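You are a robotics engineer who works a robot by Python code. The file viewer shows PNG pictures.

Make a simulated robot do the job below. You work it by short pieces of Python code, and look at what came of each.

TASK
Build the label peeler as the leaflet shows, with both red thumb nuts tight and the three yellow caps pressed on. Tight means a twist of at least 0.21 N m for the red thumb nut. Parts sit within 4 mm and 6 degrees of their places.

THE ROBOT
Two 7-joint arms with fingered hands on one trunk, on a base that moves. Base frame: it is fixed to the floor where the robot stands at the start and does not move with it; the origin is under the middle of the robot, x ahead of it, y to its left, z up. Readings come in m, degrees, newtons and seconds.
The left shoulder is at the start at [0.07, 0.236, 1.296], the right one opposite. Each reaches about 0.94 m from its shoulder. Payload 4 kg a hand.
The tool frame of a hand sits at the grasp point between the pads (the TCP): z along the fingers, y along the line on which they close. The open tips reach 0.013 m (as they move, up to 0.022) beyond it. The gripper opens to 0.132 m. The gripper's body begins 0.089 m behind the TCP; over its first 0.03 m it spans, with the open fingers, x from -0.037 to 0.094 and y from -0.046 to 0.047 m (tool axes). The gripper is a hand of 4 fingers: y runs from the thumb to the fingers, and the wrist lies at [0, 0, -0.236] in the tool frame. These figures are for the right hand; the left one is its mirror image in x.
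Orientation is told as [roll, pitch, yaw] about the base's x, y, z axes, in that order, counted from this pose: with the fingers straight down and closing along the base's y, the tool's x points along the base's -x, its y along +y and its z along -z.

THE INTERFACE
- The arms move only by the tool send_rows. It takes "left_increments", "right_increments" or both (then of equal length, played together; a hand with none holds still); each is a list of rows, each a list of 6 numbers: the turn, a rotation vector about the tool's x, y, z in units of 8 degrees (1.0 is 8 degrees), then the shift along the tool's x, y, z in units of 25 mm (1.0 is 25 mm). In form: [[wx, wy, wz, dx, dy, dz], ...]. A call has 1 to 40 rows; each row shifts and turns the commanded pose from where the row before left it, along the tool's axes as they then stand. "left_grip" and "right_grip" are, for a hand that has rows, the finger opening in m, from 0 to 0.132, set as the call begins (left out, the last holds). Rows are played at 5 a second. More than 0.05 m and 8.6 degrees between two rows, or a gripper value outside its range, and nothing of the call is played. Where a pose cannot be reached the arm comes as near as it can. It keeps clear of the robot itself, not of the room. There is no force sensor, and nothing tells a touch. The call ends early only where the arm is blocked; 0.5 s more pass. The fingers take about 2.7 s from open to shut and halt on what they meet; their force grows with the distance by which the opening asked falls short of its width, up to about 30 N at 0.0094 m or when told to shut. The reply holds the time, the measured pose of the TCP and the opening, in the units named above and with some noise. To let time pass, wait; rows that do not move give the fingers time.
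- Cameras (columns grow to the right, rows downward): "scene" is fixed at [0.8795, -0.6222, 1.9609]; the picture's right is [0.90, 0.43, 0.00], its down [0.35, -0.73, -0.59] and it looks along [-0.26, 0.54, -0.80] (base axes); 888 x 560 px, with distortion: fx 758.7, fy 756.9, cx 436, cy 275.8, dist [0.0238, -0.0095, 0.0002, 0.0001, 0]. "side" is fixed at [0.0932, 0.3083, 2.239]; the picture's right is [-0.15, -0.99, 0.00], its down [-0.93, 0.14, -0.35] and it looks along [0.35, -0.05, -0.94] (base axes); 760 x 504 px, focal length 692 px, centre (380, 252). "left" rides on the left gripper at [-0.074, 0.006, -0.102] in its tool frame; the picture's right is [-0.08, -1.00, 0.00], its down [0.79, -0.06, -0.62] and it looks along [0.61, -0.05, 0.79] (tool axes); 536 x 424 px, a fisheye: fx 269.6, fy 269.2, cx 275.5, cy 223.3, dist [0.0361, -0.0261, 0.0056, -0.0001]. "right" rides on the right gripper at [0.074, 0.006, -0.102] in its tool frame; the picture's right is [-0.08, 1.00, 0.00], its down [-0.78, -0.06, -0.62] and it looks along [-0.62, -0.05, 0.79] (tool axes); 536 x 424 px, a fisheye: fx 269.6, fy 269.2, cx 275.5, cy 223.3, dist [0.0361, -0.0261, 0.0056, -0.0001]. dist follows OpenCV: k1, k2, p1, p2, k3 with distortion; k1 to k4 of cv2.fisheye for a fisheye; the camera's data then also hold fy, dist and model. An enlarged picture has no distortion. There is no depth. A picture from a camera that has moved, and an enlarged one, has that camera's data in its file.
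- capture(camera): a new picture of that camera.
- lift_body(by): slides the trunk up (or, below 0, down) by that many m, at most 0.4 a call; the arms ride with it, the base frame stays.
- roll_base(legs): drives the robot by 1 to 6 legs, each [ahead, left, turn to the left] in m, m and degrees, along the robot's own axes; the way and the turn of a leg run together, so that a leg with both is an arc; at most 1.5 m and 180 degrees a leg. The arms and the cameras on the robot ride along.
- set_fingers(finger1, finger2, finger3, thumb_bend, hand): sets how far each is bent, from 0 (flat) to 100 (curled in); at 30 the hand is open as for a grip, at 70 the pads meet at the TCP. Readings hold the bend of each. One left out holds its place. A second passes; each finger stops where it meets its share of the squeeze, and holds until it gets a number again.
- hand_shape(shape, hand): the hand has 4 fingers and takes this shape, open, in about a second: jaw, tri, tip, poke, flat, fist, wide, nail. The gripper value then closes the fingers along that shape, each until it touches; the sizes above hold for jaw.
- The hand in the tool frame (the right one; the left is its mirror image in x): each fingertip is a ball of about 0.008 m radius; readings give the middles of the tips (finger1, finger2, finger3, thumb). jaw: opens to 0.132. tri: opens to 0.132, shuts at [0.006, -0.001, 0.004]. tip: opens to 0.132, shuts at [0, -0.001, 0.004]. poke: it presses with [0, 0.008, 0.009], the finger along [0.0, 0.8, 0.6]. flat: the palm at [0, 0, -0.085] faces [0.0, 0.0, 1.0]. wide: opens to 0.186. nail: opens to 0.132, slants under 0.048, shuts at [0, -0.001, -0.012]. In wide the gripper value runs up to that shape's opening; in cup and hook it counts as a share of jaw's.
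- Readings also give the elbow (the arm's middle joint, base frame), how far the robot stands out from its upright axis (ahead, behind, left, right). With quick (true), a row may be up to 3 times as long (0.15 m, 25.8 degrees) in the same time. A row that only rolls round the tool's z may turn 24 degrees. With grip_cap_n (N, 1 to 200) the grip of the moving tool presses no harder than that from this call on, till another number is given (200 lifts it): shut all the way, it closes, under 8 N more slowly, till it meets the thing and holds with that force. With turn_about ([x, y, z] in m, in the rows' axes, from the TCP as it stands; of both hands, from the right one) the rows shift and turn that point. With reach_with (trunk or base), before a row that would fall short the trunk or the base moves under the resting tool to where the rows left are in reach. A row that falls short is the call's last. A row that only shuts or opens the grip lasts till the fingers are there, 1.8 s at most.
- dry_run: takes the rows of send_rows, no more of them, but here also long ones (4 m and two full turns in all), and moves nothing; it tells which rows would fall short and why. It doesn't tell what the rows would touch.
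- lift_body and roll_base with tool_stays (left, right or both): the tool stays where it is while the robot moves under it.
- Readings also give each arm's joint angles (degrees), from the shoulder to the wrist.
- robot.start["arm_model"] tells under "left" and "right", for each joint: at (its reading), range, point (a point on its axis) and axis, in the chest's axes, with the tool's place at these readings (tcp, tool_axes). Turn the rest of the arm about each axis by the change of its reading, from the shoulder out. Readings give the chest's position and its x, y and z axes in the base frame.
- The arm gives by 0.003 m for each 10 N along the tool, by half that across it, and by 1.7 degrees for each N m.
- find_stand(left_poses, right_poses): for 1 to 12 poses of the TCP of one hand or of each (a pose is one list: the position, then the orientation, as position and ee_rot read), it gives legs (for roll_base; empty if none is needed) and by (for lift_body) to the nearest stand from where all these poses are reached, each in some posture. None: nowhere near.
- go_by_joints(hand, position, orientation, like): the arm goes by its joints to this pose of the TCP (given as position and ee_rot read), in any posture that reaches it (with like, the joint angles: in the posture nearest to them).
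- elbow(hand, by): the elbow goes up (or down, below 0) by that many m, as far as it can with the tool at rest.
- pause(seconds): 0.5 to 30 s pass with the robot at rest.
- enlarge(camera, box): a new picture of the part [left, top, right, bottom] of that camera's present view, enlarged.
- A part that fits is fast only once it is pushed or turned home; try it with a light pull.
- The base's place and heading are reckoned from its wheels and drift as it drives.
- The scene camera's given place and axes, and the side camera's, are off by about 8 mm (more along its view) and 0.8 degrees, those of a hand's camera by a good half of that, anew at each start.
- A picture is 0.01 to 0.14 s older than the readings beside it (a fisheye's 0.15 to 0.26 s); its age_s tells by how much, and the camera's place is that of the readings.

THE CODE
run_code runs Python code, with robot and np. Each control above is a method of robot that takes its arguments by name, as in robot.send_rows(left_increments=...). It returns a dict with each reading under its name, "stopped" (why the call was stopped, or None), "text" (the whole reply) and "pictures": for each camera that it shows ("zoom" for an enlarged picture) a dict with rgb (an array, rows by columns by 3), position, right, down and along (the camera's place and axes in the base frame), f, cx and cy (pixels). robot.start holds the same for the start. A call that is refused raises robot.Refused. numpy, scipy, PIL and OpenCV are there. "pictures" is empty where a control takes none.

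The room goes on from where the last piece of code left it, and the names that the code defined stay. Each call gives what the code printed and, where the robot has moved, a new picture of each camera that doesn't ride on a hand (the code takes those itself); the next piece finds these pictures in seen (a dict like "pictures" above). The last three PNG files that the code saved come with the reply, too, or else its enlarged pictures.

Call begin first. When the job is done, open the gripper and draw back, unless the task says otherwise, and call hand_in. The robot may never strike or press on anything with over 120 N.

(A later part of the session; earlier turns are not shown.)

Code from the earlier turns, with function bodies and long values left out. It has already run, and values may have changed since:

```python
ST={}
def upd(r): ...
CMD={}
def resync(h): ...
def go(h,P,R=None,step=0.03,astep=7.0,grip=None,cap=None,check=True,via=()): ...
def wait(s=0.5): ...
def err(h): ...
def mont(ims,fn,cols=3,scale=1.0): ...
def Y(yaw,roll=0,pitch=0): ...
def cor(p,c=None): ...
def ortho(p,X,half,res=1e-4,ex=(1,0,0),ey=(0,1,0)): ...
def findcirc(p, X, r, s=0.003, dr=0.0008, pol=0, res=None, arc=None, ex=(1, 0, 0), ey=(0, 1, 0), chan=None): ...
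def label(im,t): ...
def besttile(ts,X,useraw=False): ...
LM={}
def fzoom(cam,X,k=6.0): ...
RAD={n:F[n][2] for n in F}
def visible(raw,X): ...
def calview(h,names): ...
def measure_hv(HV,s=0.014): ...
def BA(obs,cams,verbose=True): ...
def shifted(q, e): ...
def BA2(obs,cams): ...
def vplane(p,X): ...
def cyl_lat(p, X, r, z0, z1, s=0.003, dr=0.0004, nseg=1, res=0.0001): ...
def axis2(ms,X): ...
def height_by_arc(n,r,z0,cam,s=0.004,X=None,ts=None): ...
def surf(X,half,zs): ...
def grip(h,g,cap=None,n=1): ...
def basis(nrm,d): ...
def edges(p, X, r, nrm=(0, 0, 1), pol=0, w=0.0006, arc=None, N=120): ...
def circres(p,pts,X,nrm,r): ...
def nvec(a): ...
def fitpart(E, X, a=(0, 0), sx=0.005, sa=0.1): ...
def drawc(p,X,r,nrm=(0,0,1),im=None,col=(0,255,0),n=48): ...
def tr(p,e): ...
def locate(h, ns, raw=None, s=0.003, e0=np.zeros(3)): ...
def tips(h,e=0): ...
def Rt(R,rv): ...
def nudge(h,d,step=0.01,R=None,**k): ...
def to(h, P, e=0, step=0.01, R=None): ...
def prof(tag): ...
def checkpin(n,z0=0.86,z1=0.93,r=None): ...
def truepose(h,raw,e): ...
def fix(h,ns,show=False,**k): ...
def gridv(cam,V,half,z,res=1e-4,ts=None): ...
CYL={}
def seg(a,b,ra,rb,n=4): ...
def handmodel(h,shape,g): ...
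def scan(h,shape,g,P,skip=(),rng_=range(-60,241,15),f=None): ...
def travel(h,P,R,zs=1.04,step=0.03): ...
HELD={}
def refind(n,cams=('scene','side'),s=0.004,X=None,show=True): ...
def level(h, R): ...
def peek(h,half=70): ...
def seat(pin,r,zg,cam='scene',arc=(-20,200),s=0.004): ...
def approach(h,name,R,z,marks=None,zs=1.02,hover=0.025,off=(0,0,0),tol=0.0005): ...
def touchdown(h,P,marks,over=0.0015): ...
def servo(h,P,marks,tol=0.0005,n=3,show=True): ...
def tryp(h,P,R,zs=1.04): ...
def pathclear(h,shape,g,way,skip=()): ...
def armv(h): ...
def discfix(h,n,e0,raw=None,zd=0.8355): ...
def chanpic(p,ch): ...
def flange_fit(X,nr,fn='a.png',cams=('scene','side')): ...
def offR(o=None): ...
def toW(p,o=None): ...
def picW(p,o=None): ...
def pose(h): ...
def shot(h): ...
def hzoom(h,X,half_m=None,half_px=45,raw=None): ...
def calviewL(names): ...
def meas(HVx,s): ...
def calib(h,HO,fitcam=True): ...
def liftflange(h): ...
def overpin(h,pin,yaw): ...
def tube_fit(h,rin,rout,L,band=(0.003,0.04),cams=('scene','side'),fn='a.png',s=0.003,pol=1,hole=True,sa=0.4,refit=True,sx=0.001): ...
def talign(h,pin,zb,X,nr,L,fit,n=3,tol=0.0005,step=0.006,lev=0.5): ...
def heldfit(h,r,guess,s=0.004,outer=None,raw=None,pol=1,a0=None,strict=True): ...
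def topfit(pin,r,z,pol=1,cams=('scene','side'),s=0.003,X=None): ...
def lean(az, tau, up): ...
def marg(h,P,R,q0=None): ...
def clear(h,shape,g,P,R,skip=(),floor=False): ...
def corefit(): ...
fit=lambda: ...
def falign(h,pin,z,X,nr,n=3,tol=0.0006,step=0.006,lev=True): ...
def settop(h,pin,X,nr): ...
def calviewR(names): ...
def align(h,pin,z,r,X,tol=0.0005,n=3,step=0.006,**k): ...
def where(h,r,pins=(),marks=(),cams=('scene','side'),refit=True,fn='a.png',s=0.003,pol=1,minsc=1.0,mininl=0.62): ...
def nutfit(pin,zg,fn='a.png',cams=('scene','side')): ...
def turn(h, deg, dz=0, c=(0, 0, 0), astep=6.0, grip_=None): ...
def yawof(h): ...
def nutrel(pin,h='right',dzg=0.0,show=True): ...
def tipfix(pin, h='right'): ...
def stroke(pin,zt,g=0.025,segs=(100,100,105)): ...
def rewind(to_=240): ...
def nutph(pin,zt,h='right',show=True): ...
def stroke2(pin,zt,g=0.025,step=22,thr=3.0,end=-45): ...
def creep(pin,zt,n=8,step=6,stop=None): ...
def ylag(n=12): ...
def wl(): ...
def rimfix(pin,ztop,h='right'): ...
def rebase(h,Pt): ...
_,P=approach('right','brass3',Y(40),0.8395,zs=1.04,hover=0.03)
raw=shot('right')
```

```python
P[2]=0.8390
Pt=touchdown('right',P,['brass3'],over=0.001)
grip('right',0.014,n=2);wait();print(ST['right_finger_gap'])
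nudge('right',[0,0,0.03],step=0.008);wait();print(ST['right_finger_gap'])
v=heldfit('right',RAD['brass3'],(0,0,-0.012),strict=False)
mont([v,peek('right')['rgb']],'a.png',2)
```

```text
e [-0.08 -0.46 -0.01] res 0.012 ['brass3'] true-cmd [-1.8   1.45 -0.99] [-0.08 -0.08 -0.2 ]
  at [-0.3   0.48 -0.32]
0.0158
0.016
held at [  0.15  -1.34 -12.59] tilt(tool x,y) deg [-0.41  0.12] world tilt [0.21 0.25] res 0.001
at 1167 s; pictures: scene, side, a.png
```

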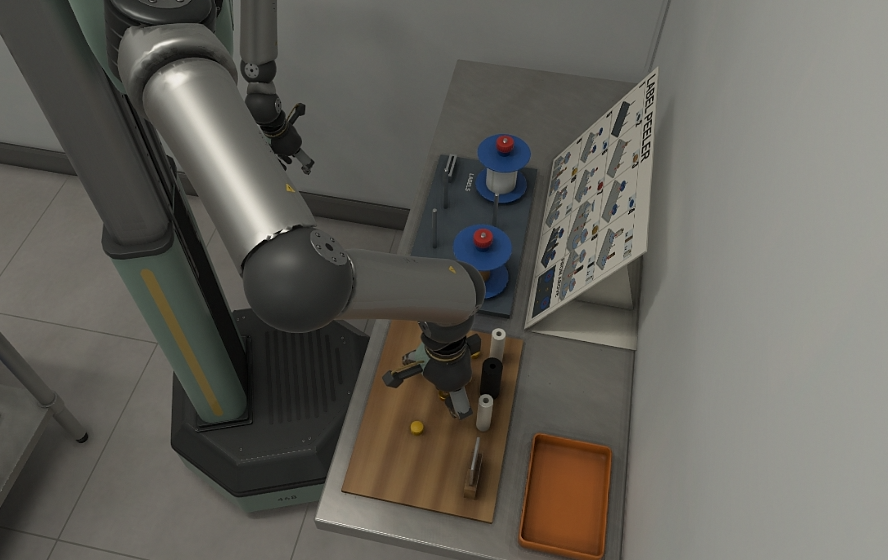

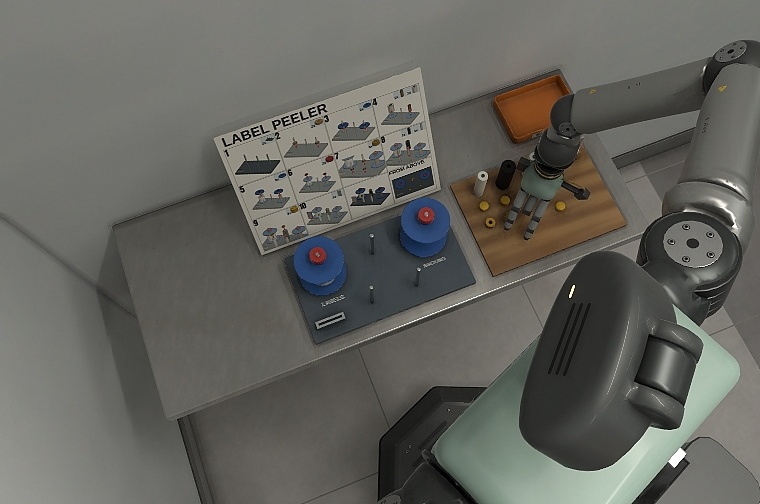

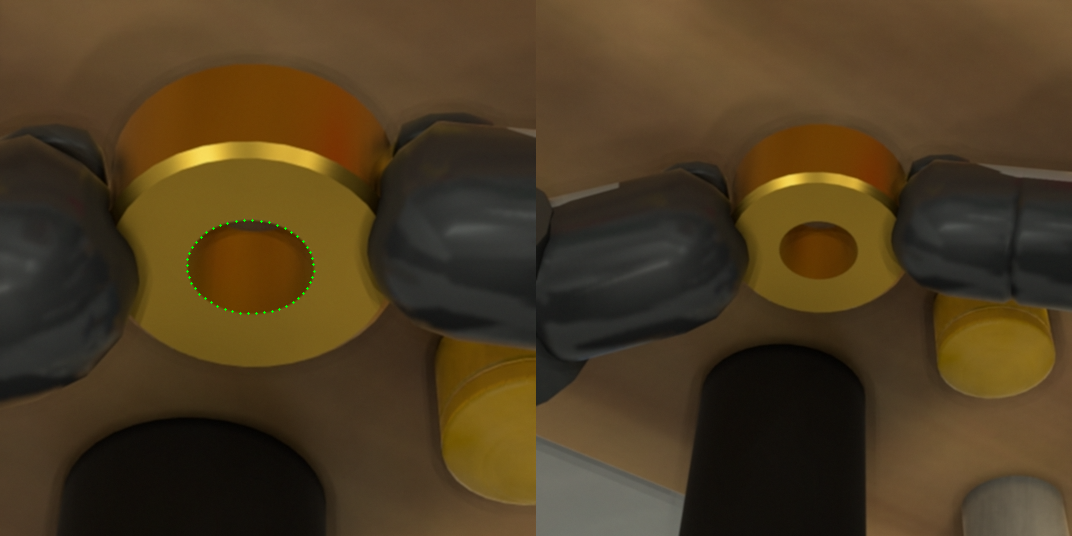

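```python
del CYL['brass3']
pin='pM'
R=level('right',Y(120));T=LM[pin]+[0,0,0.010+0.008]
print([ (z,clear('right','nail',0.028,np.r_[LM[pin][:2],z],R,skip=(pin,))) for z in(0.96,0.93,0.9,0.875)])
travel('right',T-R@HELD['right'][0],R,zs=1.02);wait()
kw=dict(minsc=0.5,mininl=0.6,s=0.004)
X,nr=where('right',RAD['brass3'],pins=[(pin,0.90,0.94)],**kw);print((X-T)*1e3)
```

```text
[(0.96, [(19.9, 'pR'), (32.6, 'topB')]), (0.93, [(13.0, 'pR'), (19.5, 'topB')]), (0.9, [(13.0, 'pR'), (13.2, 'topB')]), (0.875, [(12.5, 'topB'), (13.0, 'pR')])]
held at [  0.1   -1.31 -12.76] tilt(tool x,y) deg [-0.68  0.77] world tilt [-0.86 -0.18] res 0.001
  used ['pM', 'prior', 'scene'] e [-2.88  0.6  -0.11] sig [0.21 0.5  0.57] chi [-0.7  0.5 -0. ]
[-1.6759  0.8143 -0.0927]
at 1173 s; pictures: scene, side, a.png
```

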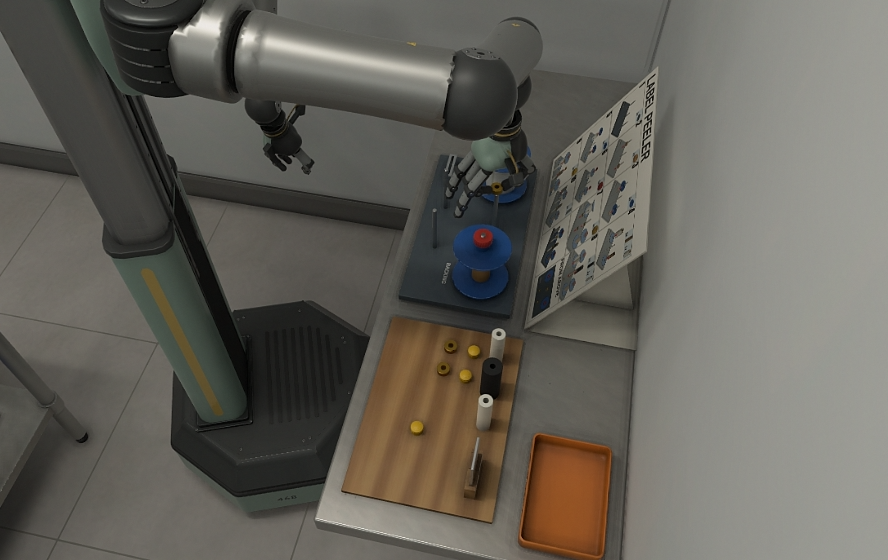

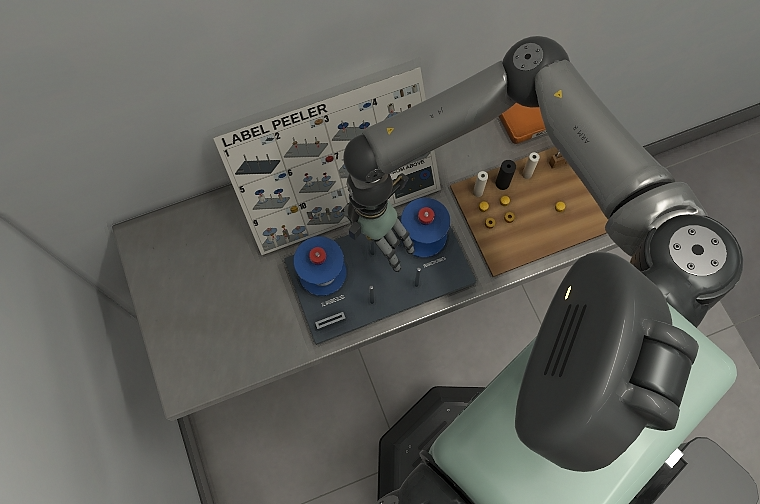

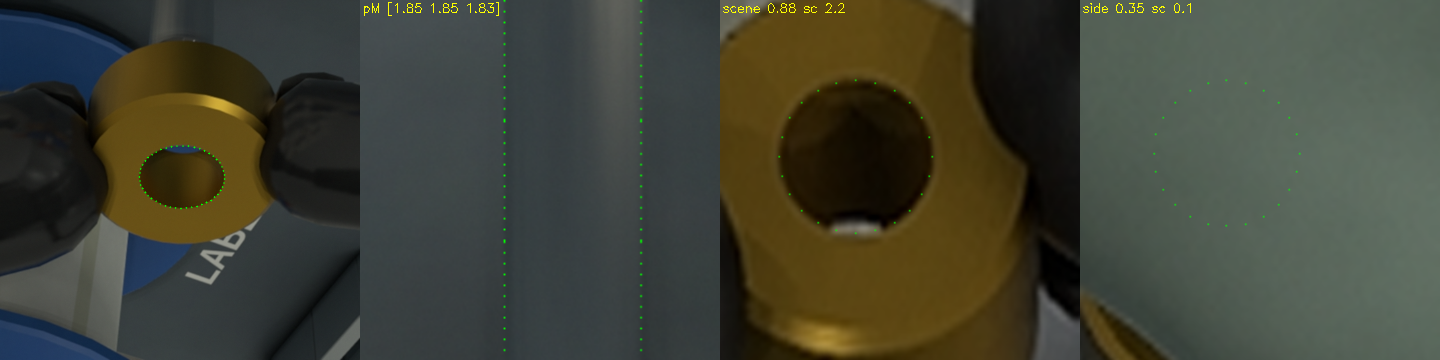

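```python
pins=[(pin,0.90,0.935),('pL',0.90,0.945),('pR',0.90,0.945)]
X,nr=where('right',RAD['brass3'],pins=pins,**kw);print((X-T)*1e3)
raw=shot('right');mont([raw],'b.png',1,1.5)
```

```text
held at [  0.14  -1.29 -12.83] tilt(tool x,y) deg [-0.61  0.76] world tilt [-0.8  -0.22] res 0.001
  used ['pM', 'prior', 'scene'] e [-2.88  0.61 -0.13] sig [0.21 0.5  0.57] chi [-0.7  0.5 -0. ]
[-1.6617  0.7798 -0.0531]
at 1173 s; pictures: a.png, b.png
```

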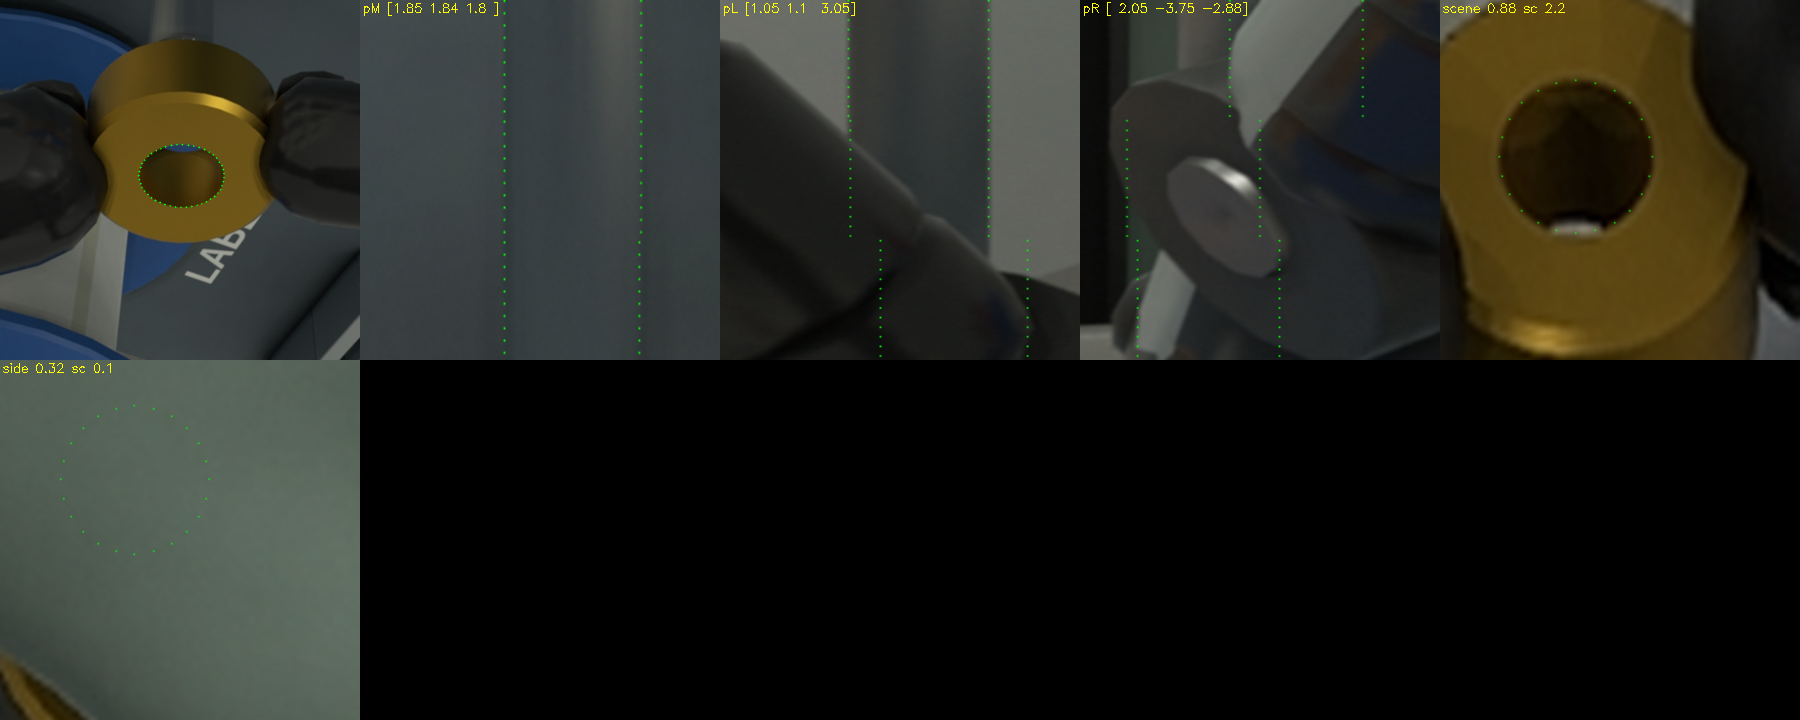

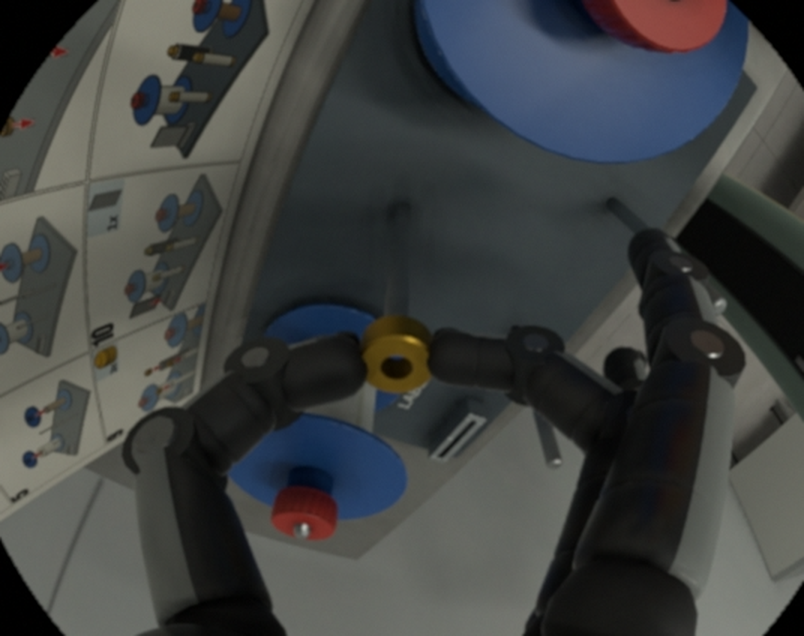

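```python
pins=[(pin,0.90,0.935),('pL',0.93,0.948),('pR',0.853,0.868)]
X,nr=where('right',RAD['brass3'],pins=pins,**kw);print((X-T)*1e3)
nudge('right',[0,0,0],R=level('right',CMD['right'][1]))
X=align('right',pin,LM[pin][2]+0.012,RAD['brass3'],X,tol=0.0004,pins=pins,**kw)
```

```text
held at [  0.15  -1.29 -12.83] tilt(tool x,y) deg [-0.69  0.83] world tilt [-0.91 -0.22] res 0.001
  used ['pL', 'pM', 'pR', 'prior', 'scene'] e [-2.77  0.32  0.19] sig [0.11 0.15 0.23] chi [-1.1  0.1  0.2  0.7  0. ]
[-1.5569  0.4887  0.2725]
held at [  0.15  -1.29 -12.83] tilt(tool x,y) deg [-0.7   0.74] world tilt [-0.26 -0.03] res 0.000
  used ['pL', 'pM', 'pR', 'prior', 'scene'] e [-1.06 -0.16 -0.76] sig [0.11 0.15 0.23] chi [-1.3 -0.5  0.6  0.8 -0.1]
off [ 0.33 -0.28  0.98] z 0.9656
held at [  0.14  -1.3  -12.82] tilt(tool x,y) deg [-0.7   0.74] world tilt [-0.18  0.06] res 0.001
  used ['pL', 'pM', 'pR', 'prior', 'scene'] e [-0.56 -1.12  1.01] sig [0.11 0.15 0.23] chi [-1.9 -0.3  1.1  1.   0.1]
off [-0.23  0.76 -0.1 ] z 0.9645
held at [  0.16  -1.29 -12.83] tilt(tool x,y) deg [-0.67  0.75] world tilt [-0.18  0.04] res 0.001
  used ['pL', 'pM', 'pR', 'prior', 'scene'] e [-0.54 -1.17  0.96] sig [0.11 0.15 0.23] chi [-1.9  0.1  0.9  0.9  0.1]
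off [-0.09  0.7  -0.04] z 0.9646
at 1177 s; pictures: scene, side, a.png
```

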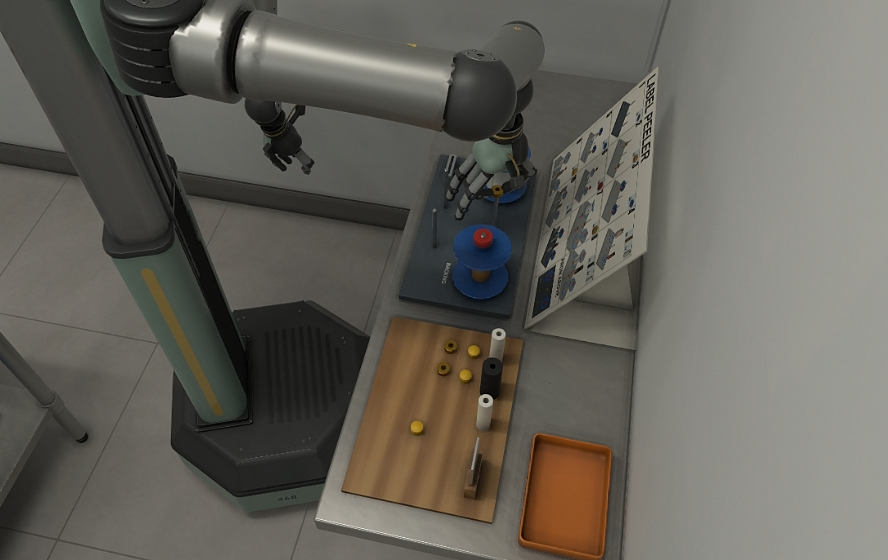

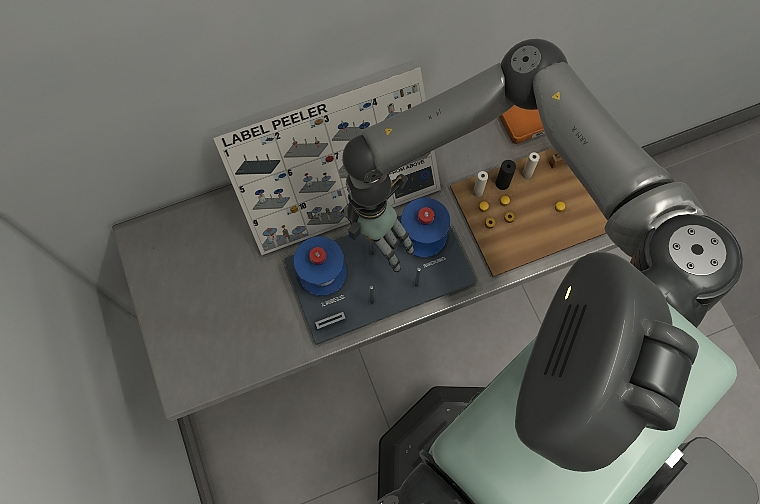

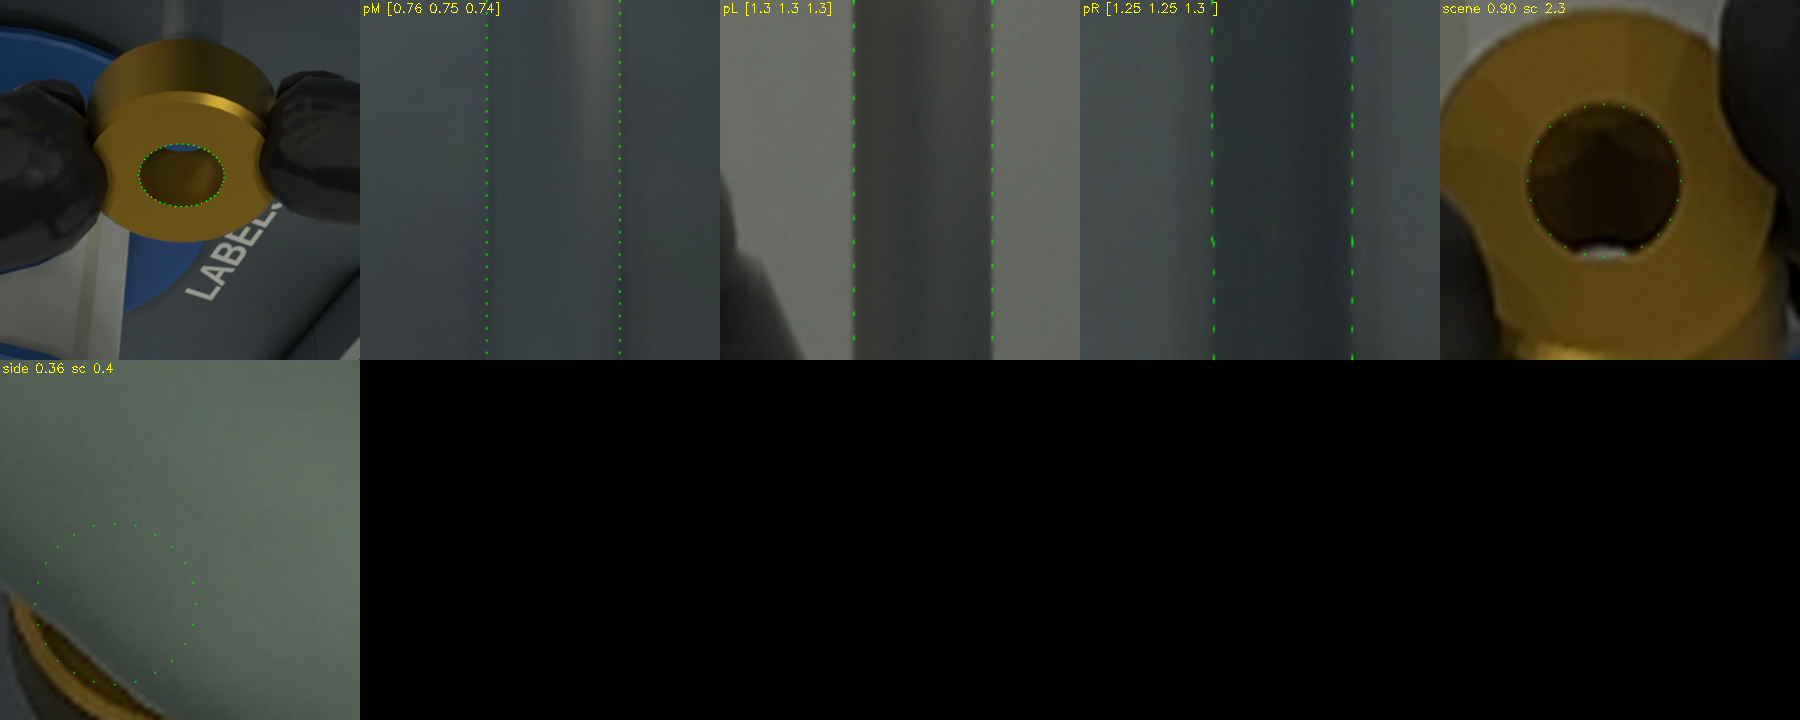

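```python
def lower(h,pin,r,dzs,pins,**kw):
    for dz in dzs:
        h0=HELD[h][0].copy();a0=HELD[h][1].copy();nudge(h,[0,0,-dz],step=0.002);wait()
        X,nr=where(h,r,pins=pins,**kw);print('   ',np.round((X-LM[pin])*1e3,2))
        if np.linalg.norm(HELD[h][0]-h0)>0.0009 or np.degrees(np.linalg.norm(HELD[h][1]-a0))>3: print('moved in grip');return X,False
    return X,True
pins=[(pin,0.89,0.925),('pL',0.935,0.948),('pR',0.853,0.868)]
X,ok=lower('right',pin,RAD['brass3'],(0.004,0.004),pins,**kw)
```

```text
held at [  0.02  -1.32 -12.69] tilt(tool x,y) deg [-0.58  0.78] world tilt [-0.13 -0.07] res 0.001
  used ['pL', 'pR', 'prior', 'scene'] e [-0.91 -0.91  0.21] sig [0.11 0.15 0.23] chi [-0.7  0.6  0.3  0. ]
    [-0.16 -0.    8.2 ]
held at [  0.05  -1.32 -12.7 ] tilt(tool x,y) deg [-0.6   0.77] world tilt [-0.2  -0.07] res 0.001
  used ['pL', 'pR', 'prior', 'scene'] e [-0.82 -0.26 -0.91] sig [0.12 0.16 0.23] chi [-0.6  0.3  0.2 -0.1]
    [-0.23 -0.22  4.15]
at 1180 s; pictures: scene, side, a.png
```

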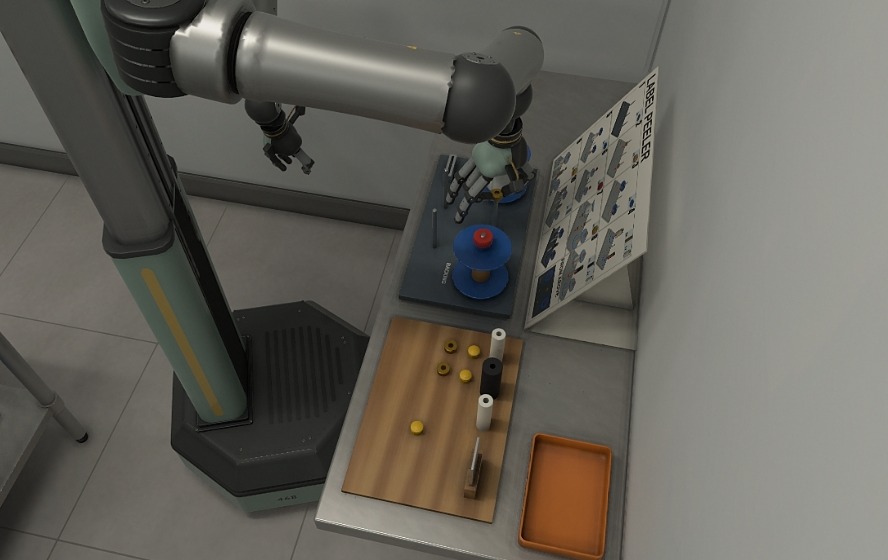

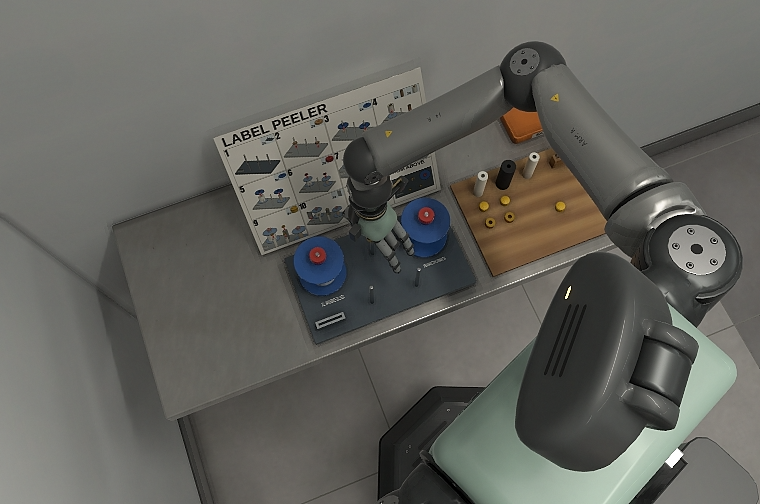

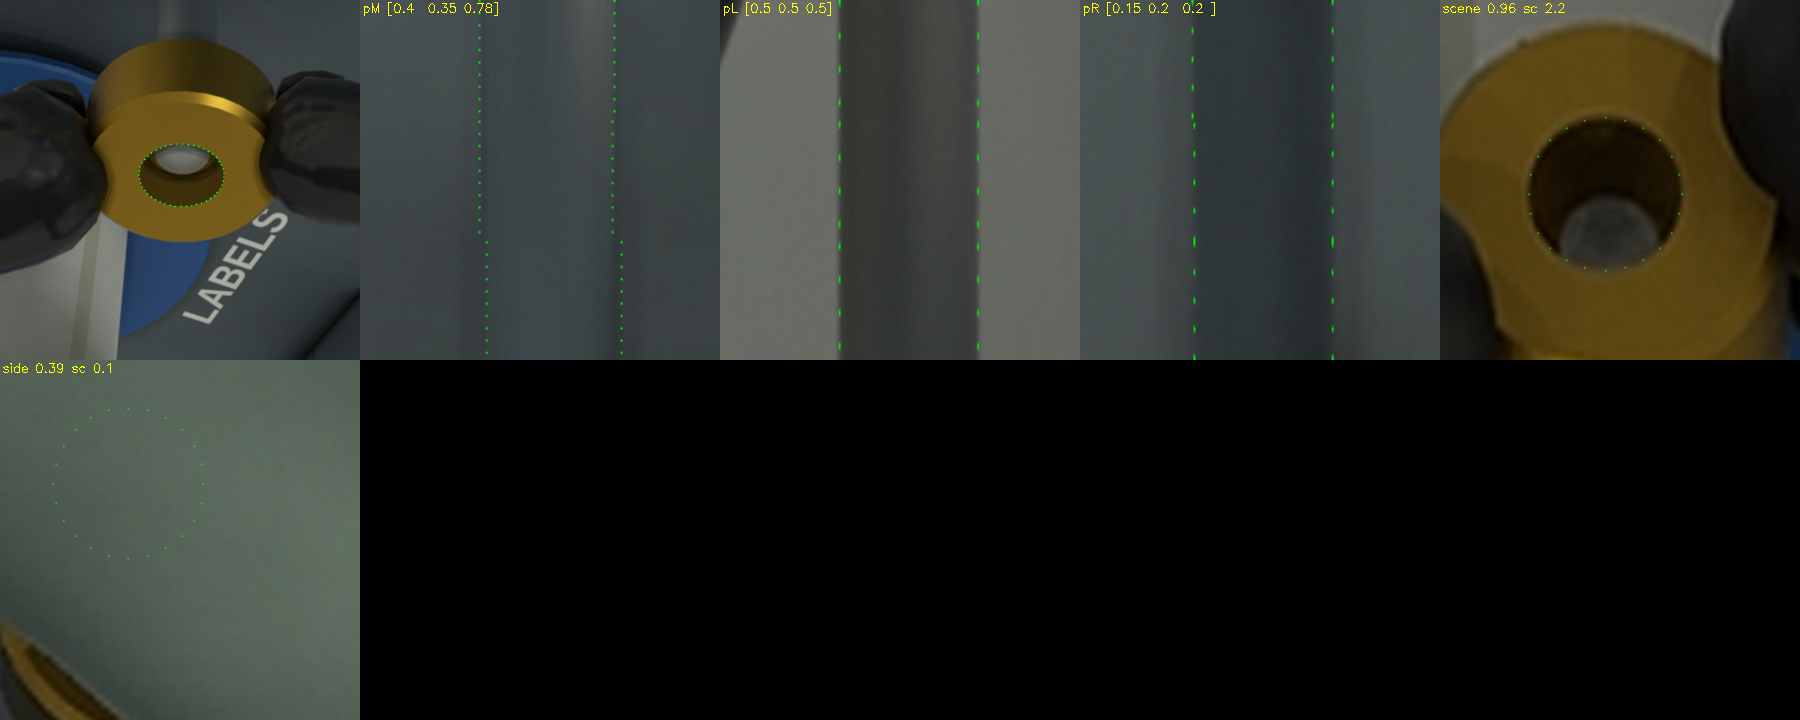

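```python
nudge('right',[0,0,-0.035],step=0.006);wait();a=shot('right');print(ST['right_finger_gap'],pose('right')[0],ST['right_fingertips'])
nudge('right',[0,0,-0.033],step=0.006);wait();b=shot('right');print(ST['right_finger_gap'],pose('right')[0],pose('right')[0]-CMD['right'][0])
mont([a,b],'a.png',2,1.3)
```

```text
0.0161 [0.5976 0.2479 0.9079] [[0.0229, 0.0782, 0.0034], [-0.0003, 0.0146, -0.0115], [-0.0232, 0.0779, 0.0031], [-0.0005, -0.0188, -0.0123]]
0.0158 [0.597  0.2478 0.8768] [-0.0011  0.0018  0.0019]
at 1184 s; pictures: scene, side, a.png
```

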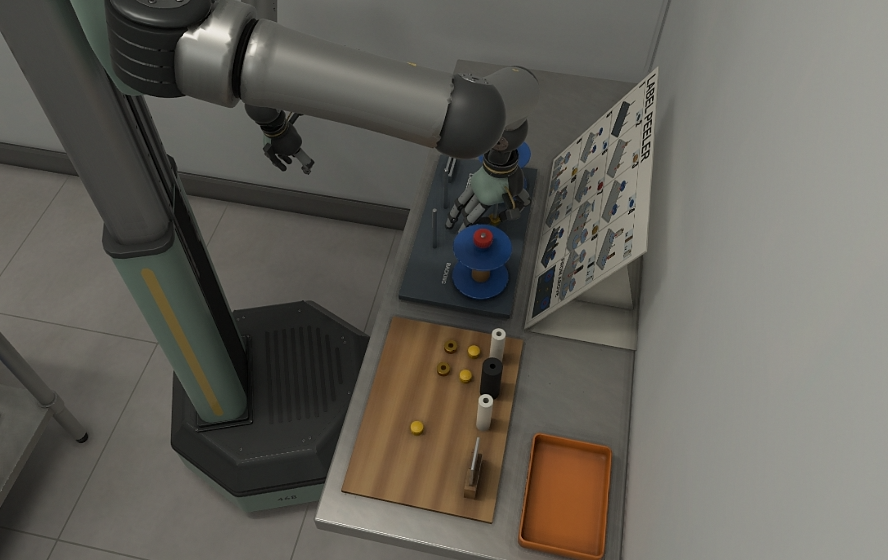

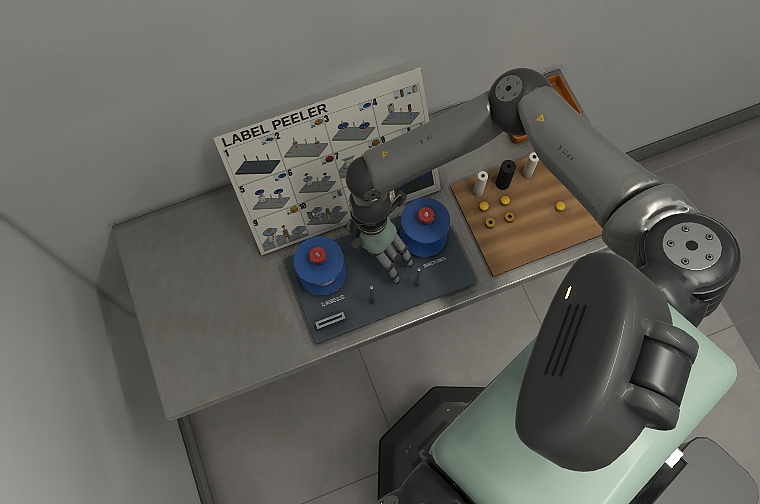

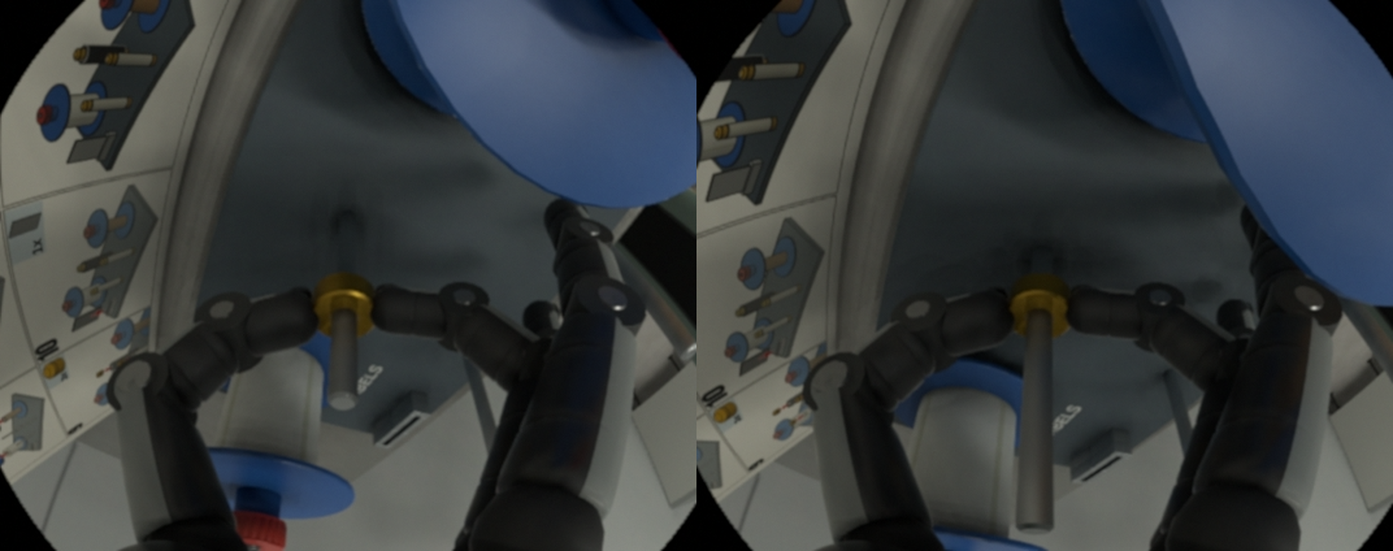

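```python
grip('right',0.028,n=2);wait();a=shot('right')
nudge('right',[0,0,0.11],step=0.015);wait();b=shot('right')
CYL['spM']=(LM['pM'][:2],0.011,0.8495,0.8595)
for n in['brass1','brass2']:
    P=np.r_[LM[n][:2],0.840];r=[(clear('right','nail',0.028,P,Y(y),skip=(n,))[0],y) for y in range(-70,246,3)];r.sort(reverse=True);print(n,r[:8])
mont([a,b],'a.png',2,1.3)
```

```text
brass1 [((8.0, 'cap1'), 128), ((7.0, 'black'), 131), ((6.3, 'cap1'), 125), ((5.7, 'black'), 134), ((4.9, 'black'), 137), ((4.6, 'cap1'), 122), ((4.4, 'black'), 140), ((4.3, 'white1'), -58)]
brass2 [((8.3, 'brass1'), 32), ((7.6, 'cap2'), 35), ((6.7, 'brass1'), 29), ((5.9, 'cap2'), 38), ((5.1, 'brass1'), 26), ((4.2, 'cap2'), 41), ((3.5, 'brass1'), 23), ((2.5, 'cap2'), 44)]
at 1189 s; pictures: scene, side, a.png
```

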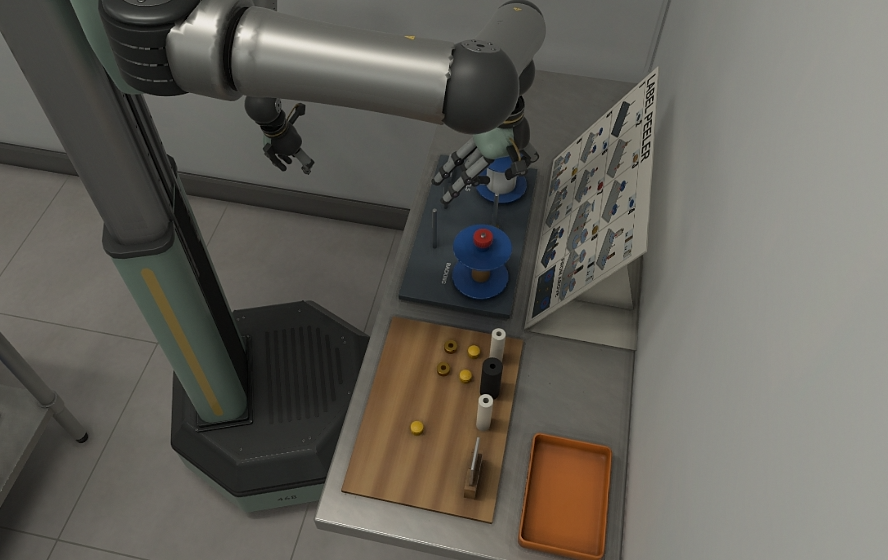

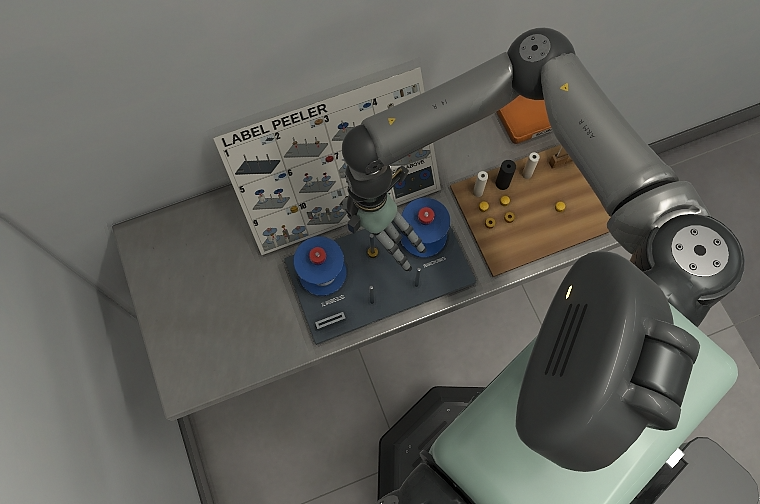

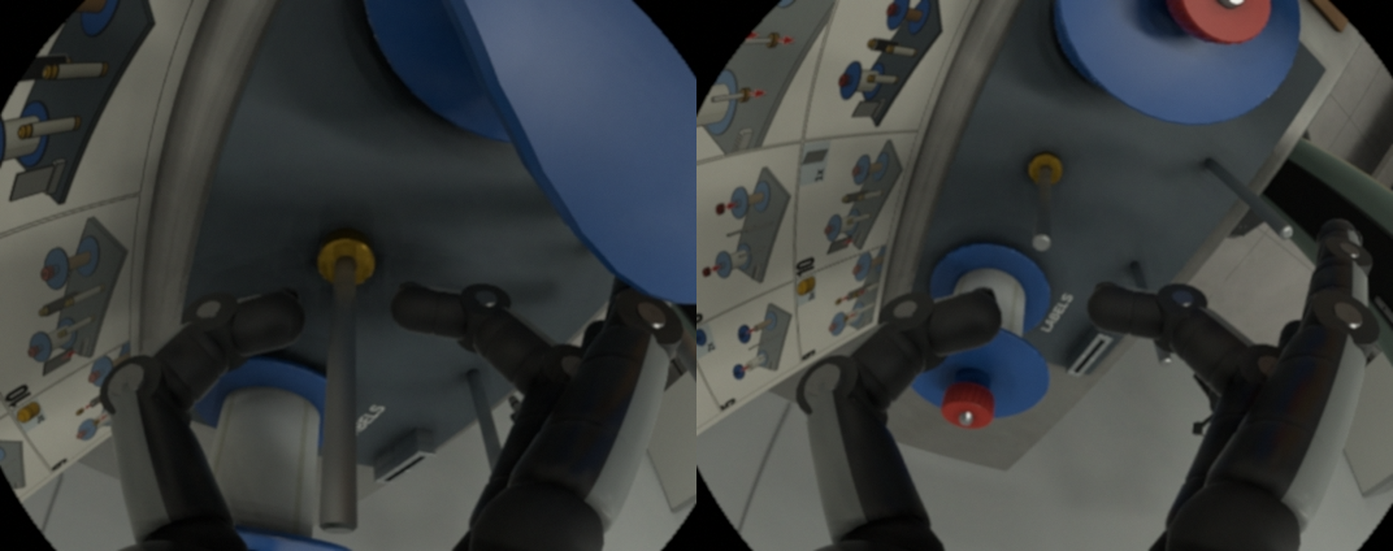

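```python
_,P=approach('right','brass2',Y(33),0.8395,zs=1.02,hover=0.03)
raw=shot('right');mont([raw['rgb'],hzoom('right',LM['brass2'],half_px=110,raw=raw)['rgb']],'a.png',2)
```

```text
off mm [-1.55  0.3  -0.62] true-cmd [-2.5  4.  -0.6]
  off mm [ 0.44 -0.77 -0.13] true-cmd [-2.   3.2 -0.7]
  off mm [ 0.34 -0.72 -0.19] true-cmd [-1.7  2.5 -0.9]
at 1198 s; pictures: scene, side, a.png
```

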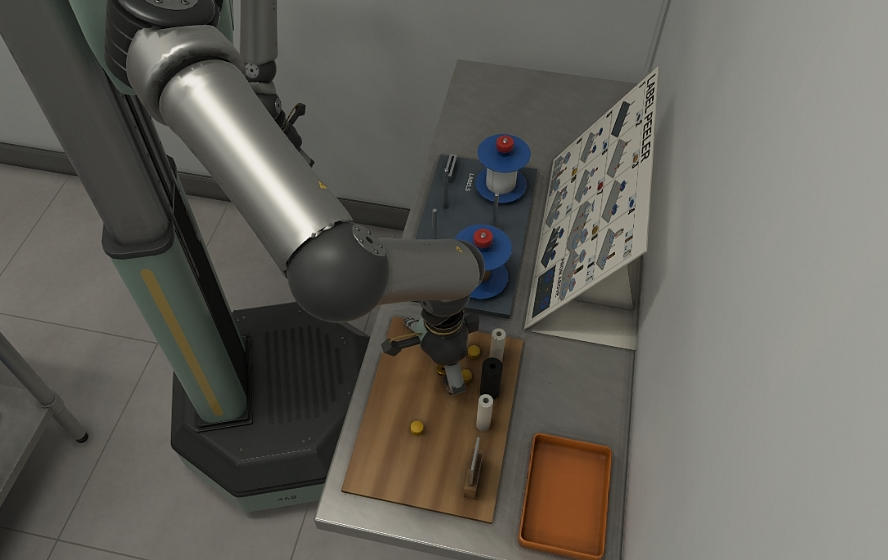

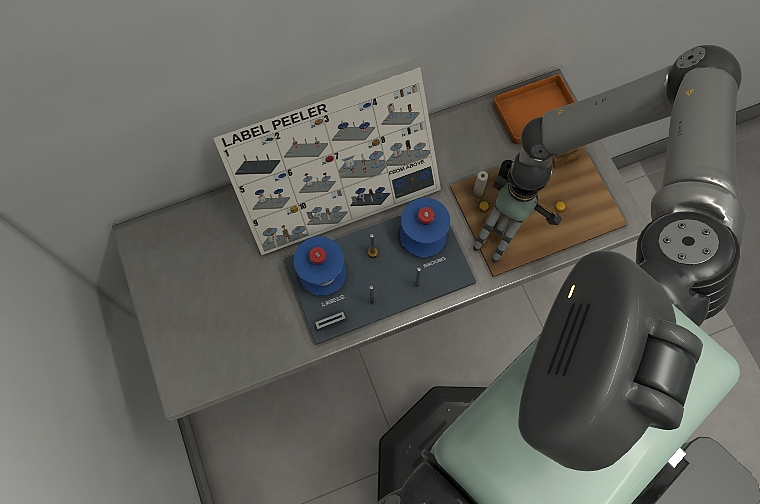

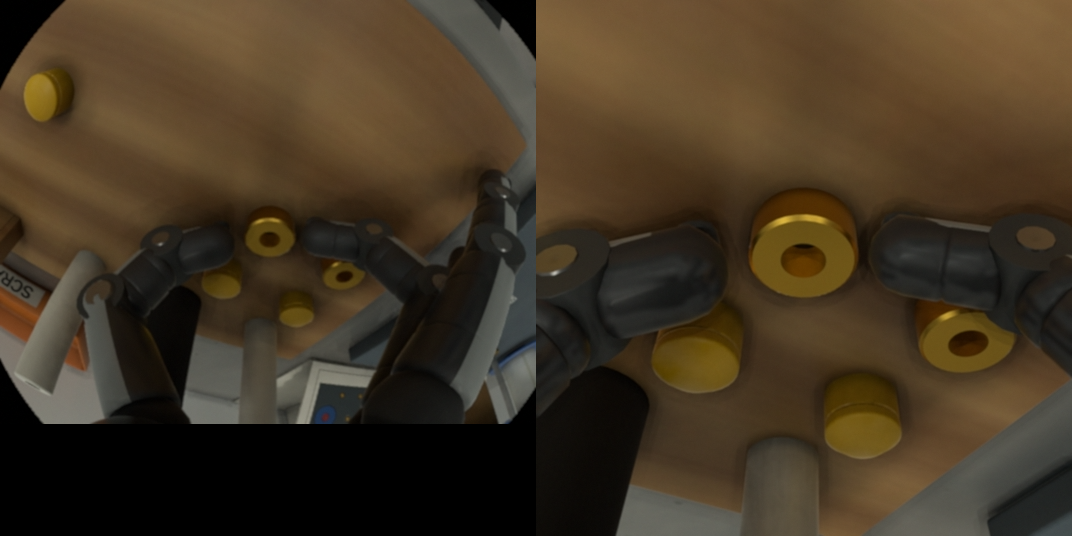

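```python
def pickbrass(n,P):
    P=P.copy();P[2]=0.8390
    Pt=touchdown('right',P,[n],over=0.001)
    grip('right',0.014,n=2);wait();print(ST['right_finger_gap'])
    nudge('right',[0,0,0.03],step=0.008);wait();print(ST['right_finger_gap'])
    v=heldfit('right',RAD[n],(0,0,-0.012),strict=False)
    mont([v,peek('right')['rgb']],'a.png',2);CYL.pop(n,None)
pickbrass('brass2',P)
```

```text
e [ 0.53 -1.09 -0.96] res 0.012 ['brass2'] true-cmd [-1.43  1.84 -0.45] [ 0.3  -0.06 -0.29]
  at [ 0.41 -1.05 -0.55]
0.0162
0.0163
held at [ -0.93  -1.19 -12.91] tilt(tool x,y) deg [-1.08  0.22] world tilt [0.5  0.64] res 0.000
at 1203 s; pictures: scene, side, a.png
```

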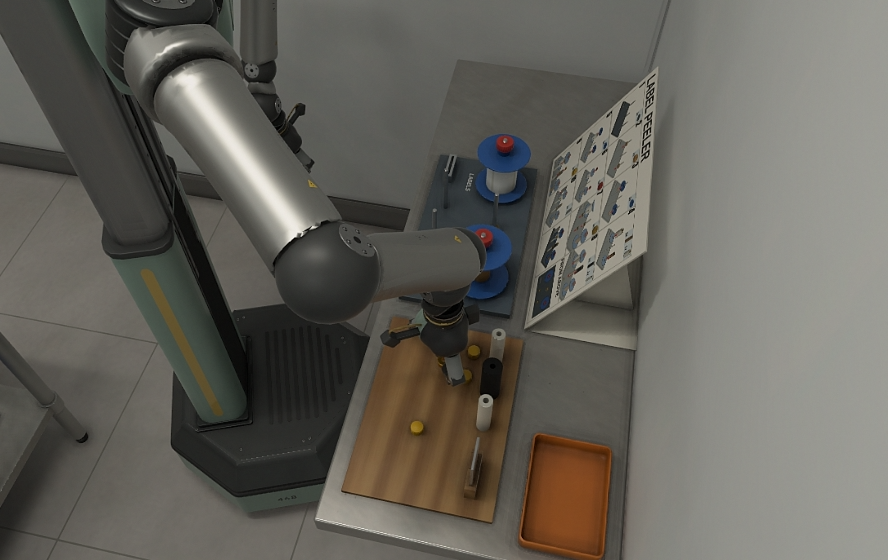

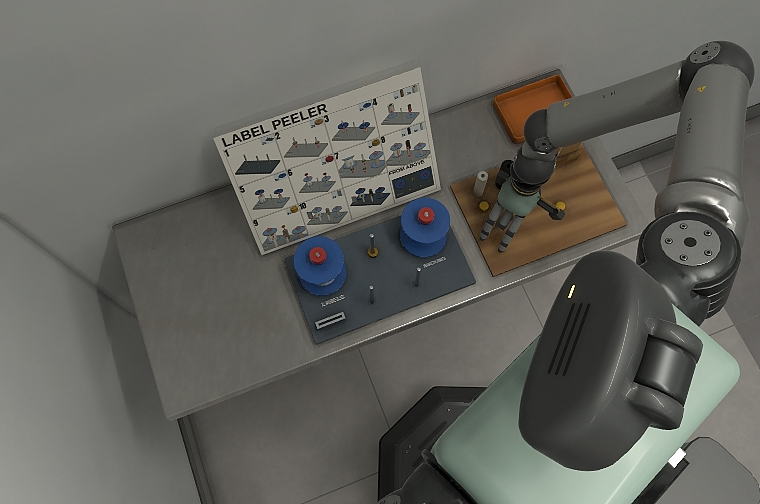

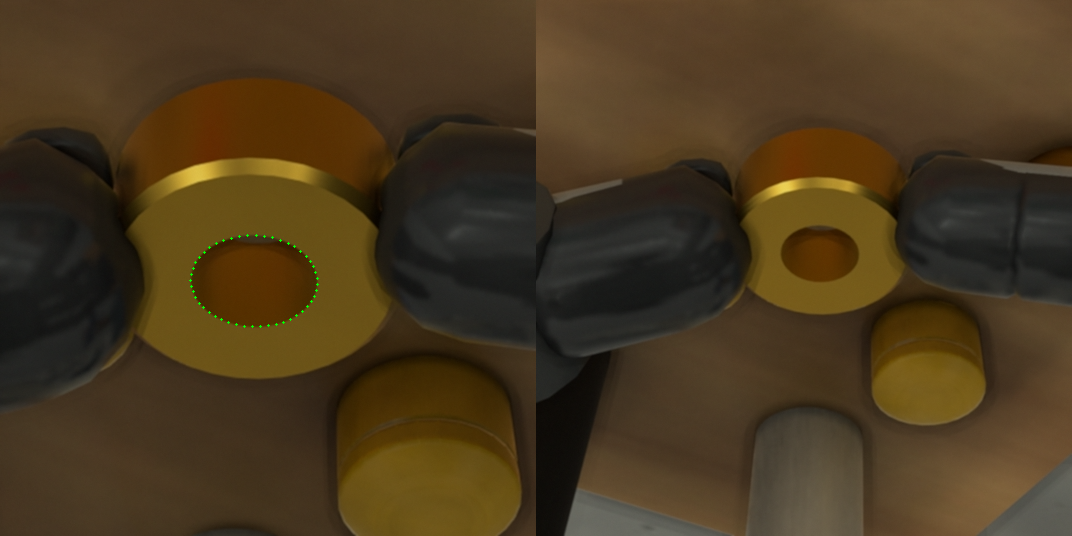

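```python
pin='pL'
R=level('right',Y(60));T=LM[pin]+[0,0,0.010+0.008]
print([ (z,clear('right','nail',0.028,np.r_[LM[pin][:2],z],R,skip=(pin,))) for z in(0.96,0.93,0.9,0.875)])
travel('right',T-R@HELD['right'][0],R,zs=1.02);wait()
pins=[(pin,0.90,0.935),('pM',0.90,0.945),('pR',0.87,0.92)]
X,nr=where('right',RAD['brass2'],pins=pins,**kw);print((X-T)*1e3)
mont([shot('right')],'b.png',1,1.3)
```

```text
[(0.96, [(55.9, 'pM'), (59.7, 'topL')]), (0.93, [(42.8, 'pM'), (51.3, 'topL')]), (0.9, [(37.2, 'pM'), (50.6, 'topL')]), (0.875, [(27.6, 'plate'), (37.2, 'pM')])]
held at [ -1.23  -1.11 -12.12] tilt(tool x,y) deg [-1.61 -0.35] world tilt [ 0.67 -0.01] res 0.001
  used ['pL', 'pM', 'pR', 'prior', 'scene'] e [ 0.46 -0.69  0.27] sig [0.1  0.13 0.2 ] chi [ 3.8 -1.5 -2.5 -2.3  0. ]
[-0.9574  3.2131 -0.1827]
at 1208 s; pictures: scene, side, a.png, b.png
```

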